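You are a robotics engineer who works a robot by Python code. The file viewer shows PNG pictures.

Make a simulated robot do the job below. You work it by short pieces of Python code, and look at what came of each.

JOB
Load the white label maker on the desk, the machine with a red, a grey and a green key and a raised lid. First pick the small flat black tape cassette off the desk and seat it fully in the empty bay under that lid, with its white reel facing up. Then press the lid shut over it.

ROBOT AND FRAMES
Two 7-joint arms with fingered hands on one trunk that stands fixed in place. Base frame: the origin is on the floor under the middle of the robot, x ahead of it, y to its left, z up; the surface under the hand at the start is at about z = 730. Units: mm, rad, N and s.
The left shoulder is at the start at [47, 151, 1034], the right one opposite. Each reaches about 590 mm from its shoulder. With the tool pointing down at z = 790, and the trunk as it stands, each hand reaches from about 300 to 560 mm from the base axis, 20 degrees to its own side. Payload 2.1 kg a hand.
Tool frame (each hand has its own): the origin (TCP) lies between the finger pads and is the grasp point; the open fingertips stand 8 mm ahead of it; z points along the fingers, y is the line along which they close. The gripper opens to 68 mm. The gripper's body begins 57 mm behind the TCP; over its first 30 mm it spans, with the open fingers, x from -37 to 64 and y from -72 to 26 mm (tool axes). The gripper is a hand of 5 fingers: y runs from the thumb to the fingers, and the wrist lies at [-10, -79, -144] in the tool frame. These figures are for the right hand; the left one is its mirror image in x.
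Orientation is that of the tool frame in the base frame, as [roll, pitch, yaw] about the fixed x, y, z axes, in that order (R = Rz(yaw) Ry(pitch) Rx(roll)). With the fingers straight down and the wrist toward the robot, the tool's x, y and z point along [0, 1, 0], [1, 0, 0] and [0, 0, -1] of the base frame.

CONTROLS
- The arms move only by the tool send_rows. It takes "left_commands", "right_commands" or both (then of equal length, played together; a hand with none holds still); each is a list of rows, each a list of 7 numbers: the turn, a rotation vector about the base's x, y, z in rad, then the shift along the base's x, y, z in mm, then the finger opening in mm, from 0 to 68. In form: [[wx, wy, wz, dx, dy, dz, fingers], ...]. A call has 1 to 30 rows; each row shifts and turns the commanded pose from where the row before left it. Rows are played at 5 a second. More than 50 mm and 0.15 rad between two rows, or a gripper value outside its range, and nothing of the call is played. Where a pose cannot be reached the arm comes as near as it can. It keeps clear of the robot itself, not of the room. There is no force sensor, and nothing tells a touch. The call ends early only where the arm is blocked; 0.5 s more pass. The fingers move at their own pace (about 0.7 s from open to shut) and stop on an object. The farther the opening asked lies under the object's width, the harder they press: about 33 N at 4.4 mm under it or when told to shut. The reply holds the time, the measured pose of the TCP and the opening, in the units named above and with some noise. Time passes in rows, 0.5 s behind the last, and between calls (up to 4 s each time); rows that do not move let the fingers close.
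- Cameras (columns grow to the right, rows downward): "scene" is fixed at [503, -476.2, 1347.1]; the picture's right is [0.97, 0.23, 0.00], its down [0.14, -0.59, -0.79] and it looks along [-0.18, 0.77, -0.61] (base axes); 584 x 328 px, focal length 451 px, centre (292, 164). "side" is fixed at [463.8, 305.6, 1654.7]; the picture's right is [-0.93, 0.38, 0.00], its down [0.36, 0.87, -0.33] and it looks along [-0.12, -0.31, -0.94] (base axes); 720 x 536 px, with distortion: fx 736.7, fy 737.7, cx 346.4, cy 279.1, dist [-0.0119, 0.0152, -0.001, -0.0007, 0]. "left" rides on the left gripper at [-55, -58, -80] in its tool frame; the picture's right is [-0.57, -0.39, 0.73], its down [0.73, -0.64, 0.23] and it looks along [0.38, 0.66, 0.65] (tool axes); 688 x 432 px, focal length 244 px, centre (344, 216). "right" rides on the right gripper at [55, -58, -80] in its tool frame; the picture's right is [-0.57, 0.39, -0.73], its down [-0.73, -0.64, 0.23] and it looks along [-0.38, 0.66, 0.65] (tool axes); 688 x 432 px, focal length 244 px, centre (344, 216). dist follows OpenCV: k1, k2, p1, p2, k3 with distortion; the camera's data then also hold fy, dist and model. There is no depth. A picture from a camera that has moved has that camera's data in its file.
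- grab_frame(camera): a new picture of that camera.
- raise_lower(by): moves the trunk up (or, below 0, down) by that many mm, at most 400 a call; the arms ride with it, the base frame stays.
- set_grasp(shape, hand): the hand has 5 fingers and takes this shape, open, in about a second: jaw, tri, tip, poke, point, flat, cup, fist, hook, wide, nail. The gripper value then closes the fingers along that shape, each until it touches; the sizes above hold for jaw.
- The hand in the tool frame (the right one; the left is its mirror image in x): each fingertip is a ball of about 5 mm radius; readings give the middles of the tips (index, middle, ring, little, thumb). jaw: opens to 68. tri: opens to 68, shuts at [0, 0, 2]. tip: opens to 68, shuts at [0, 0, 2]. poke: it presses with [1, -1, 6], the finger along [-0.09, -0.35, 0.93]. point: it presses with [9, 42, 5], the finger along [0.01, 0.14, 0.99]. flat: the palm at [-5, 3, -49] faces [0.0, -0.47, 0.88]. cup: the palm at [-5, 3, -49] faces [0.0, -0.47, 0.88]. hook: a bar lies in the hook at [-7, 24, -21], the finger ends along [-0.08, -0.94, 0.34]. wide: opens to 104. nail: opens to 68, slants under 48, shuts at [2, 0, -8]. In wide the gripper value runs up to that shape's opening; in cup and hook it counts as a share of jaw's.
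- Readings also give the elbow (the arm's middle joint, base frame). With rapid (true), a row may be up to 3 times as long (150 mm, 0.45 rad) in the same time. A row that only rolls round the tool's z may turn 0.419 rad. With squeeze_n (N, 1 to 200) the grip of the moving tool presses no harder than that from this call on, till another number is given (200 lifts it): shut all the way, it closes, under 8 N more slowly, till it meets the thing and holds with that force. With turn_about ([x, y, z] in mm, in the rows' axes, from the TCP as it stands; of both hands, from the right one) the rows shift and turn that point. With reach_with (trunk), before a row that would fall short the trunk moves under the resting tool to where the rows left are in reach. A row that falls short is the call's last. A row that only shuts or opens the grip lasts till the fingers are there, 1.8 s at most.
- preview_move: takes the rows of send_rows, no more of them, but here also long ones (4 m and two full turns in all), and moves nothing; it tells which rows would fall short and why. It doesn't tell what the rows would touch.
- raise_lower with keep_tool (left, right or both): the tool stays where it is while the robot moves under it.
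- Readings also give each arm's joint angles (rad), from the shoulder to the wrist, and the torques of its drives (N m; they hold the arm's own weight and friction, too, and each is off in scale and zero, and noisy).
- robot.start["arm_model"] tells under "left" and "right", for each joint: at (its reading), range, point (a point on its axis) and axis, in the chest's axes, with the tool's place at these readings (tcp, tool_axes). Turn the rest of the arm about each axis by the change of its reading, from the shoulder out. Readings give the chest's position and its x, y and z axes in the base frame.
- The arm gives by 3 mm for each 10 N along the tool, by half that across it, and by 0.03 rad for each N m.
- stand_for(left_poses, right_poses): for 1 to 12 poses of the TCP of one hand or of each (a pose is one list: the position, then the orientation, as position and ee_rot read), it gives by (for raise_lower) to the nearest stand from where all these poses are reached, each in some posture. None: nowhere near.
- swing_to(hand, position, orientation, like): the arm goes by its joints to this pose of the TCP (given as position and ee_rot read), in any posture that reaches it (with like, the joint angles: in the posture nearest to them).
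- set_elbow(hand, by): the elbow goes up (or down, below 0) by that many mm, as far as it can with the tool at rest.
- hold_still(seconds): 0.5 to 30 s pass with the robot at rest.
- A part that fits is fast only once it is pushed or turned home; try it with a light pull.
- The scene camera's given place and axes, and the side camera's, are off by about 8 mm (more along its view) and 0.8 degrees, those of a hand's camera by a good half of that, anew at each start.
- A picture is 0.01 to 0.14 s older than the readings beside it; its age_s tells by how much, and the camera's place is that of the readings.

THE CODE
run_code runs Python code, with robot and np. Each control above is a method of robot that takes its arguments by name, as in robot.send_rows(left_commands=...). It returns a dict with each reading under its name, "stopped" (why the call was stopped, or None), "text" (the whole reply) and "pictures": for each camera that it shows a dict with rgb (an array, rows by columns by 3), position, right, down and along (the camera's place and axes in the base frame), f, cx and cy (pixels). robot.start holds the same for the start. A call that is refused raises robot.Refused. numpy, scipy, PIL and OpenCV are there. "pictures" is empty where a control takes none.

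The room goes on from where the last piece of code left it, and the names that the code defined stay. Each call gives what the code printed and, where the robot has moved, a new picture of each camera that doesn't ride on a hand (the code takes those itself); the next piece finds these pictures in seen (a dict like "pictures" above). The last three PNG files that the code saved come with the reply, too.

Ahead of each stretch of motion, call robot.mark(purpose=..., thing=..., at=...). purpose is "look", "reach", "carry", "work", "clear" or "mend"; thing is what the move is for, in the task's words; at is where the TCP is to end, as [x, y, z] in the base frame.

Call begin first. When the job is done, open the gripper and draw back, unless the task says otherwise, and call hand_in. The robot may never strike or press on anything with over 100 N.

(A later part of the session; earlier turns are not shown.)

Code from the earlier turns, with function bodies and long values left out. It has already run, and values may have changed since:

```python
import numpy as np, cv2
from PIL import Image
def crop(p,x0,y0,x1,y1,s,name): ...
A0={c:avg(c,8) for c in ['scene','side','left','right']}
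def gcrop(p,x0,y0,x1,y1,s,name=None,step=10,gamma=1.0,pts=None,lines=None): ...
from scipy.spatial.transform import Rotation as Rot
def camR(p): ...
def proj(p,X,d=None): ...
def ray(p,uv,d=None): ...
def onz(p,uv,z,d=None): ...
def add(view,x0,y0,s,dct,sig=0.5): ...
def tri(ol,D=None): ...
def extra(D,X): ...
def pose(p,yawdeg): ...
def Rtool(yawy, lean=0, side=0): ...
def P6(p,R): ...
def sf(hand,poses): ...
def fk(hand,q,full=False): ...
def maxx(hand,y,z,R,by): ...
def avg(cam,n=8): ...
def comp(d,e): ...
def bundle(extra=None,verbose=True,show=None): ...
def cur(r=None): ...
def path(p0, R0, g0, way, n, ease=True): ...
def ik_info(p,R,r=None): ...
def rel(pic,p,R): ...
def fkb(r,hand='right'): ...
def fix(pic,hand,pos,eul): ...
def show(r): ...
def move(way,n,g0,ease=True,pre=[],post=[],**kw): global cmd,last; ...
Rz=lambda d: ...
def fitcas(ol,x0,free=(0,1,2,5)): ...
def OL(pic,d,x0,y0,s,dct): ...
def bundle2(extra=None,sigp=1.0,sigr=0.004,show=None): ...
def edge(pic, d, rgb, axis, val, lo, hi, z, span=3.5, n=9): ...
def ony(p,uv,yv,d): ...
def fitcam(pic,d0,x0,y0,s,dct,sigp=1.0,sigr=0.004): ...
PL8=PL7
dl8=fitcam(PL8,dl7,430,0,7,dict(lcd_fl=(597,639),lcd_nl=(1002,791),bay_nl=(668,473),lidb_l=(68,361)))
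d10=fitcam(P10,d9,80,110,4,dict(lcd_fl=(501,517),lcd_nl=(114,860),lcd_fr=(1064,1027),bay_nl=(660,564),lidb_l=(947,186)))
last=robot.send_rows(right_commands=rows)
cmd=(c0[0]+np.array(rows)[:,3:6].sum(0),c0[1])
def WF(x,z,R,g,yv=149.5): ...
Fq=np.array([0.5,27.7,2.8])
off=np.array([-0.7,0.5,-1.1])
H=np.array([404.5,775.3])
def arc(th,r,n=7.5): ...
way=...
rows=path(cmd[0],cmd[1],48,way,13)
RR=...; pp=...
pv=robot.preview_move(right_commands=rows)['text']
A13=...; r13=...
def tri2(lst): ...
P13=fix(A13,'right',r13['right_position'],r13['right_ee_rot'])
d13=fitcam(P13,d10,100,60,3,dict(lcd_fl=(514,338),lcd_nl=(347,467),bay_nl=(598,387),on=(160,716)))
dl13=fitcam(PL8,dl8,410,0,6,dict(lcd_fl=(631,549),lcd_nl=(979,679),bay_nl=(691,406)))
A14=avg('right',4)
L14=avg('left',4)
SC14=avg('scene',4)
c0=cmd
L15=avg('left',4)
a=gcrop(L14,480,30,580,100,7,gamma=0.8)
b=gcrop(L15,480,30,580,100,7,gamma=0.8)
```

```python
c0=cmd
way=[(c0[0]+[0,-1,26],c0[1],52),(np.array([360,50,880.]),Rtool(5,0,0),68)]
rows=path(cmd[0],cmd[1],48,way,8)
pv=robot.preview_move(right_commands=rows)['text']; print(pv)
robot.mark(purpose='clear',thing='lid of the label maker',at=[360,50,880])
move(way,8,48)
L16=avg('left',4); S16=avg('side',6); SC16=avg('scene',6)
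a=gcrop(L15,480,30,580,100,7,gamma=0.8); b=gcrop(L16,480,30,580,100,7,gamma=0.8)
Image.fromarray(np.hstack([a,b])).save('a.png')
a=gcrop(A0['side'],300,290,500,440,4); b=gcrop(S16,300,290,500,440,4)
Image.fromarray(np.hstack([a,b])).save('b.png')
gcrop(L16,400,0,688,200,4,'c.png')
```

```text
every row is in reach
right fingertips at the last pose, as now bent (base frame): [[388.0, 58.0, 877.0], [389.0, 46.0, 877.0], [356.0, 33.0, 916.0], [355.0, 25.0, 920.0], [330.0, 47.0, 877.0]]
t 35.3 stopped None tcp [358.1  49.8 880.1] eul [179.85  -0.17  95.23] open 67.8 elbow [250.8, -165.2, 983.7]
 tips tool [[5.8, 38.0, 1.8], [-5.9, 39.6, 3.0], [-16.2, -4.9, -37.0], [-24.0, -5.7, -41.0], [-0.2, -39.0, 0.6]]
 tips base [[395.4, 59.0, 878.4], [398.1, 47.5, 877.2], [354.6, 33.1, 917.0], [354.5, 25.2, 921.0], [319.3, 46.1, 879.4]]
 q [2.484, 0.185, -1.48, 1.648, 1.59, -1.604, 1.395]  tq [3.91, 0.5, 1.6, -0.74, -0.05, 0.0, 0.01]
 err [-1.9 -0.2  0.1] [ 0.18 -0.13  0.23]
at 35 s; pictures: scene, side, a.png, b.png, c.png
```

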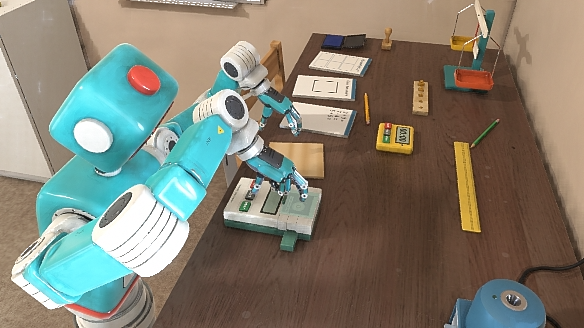

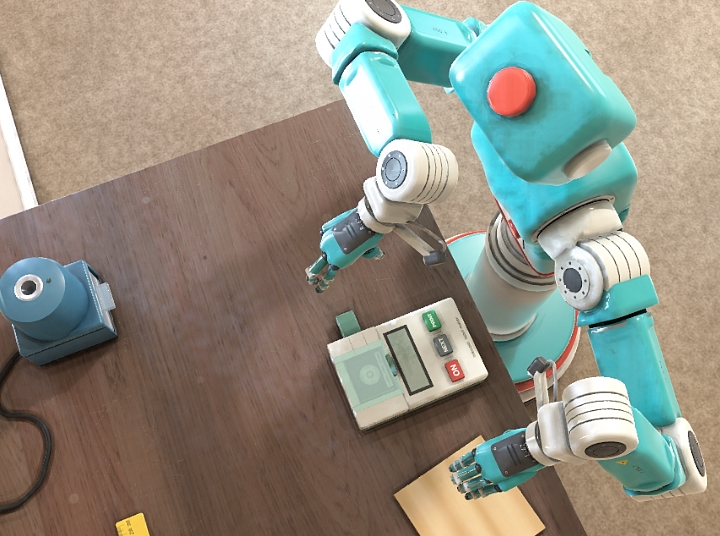

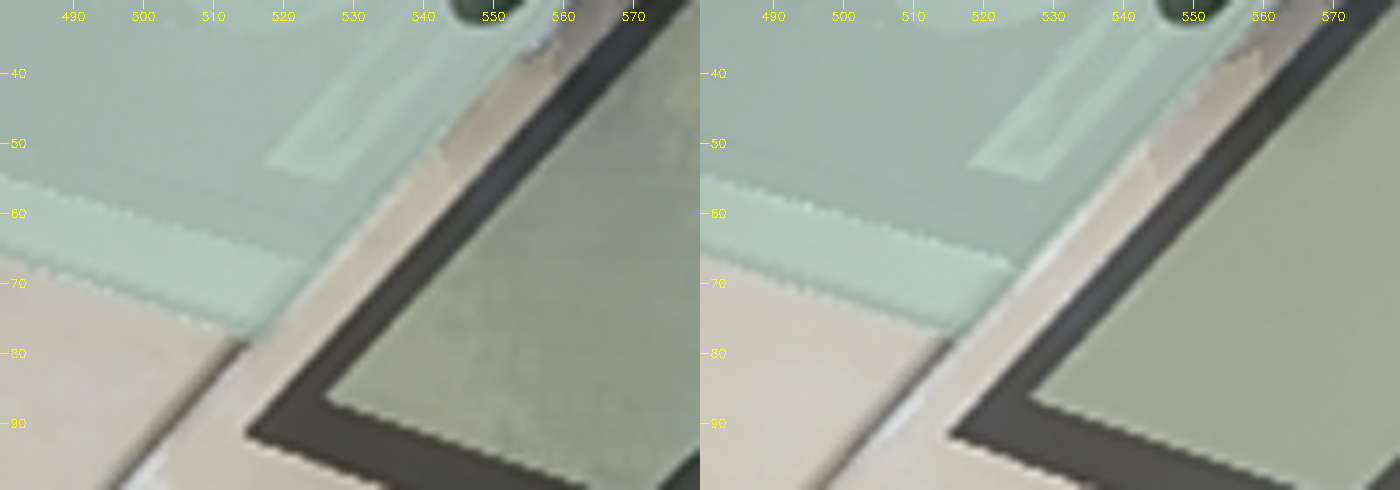

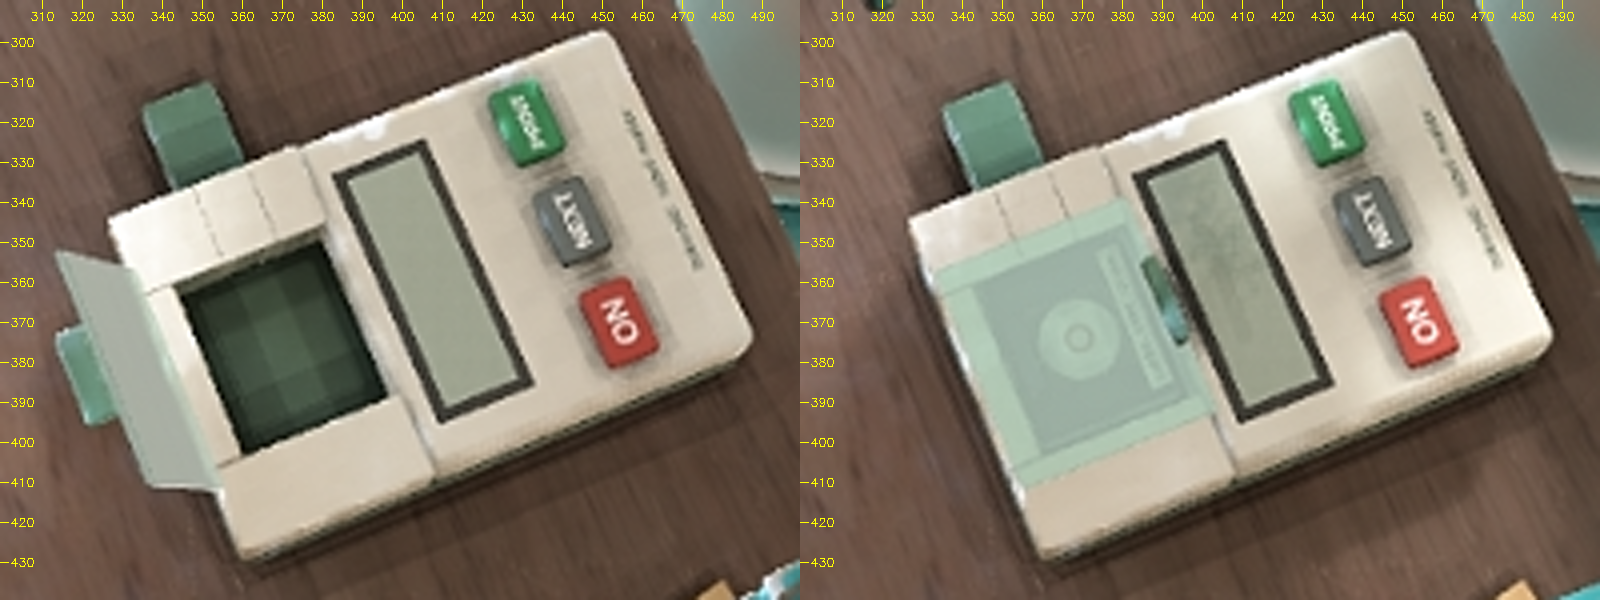

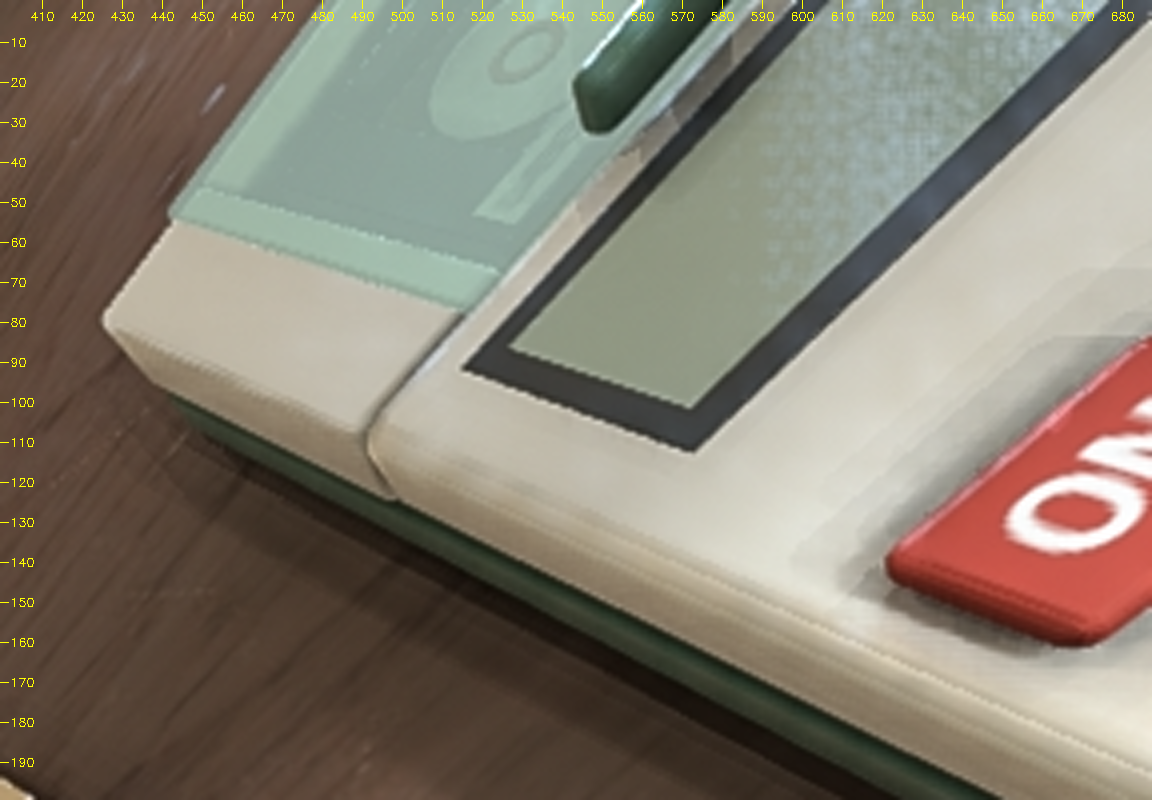

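Request:
hand_in()

```text
Handed in.
```

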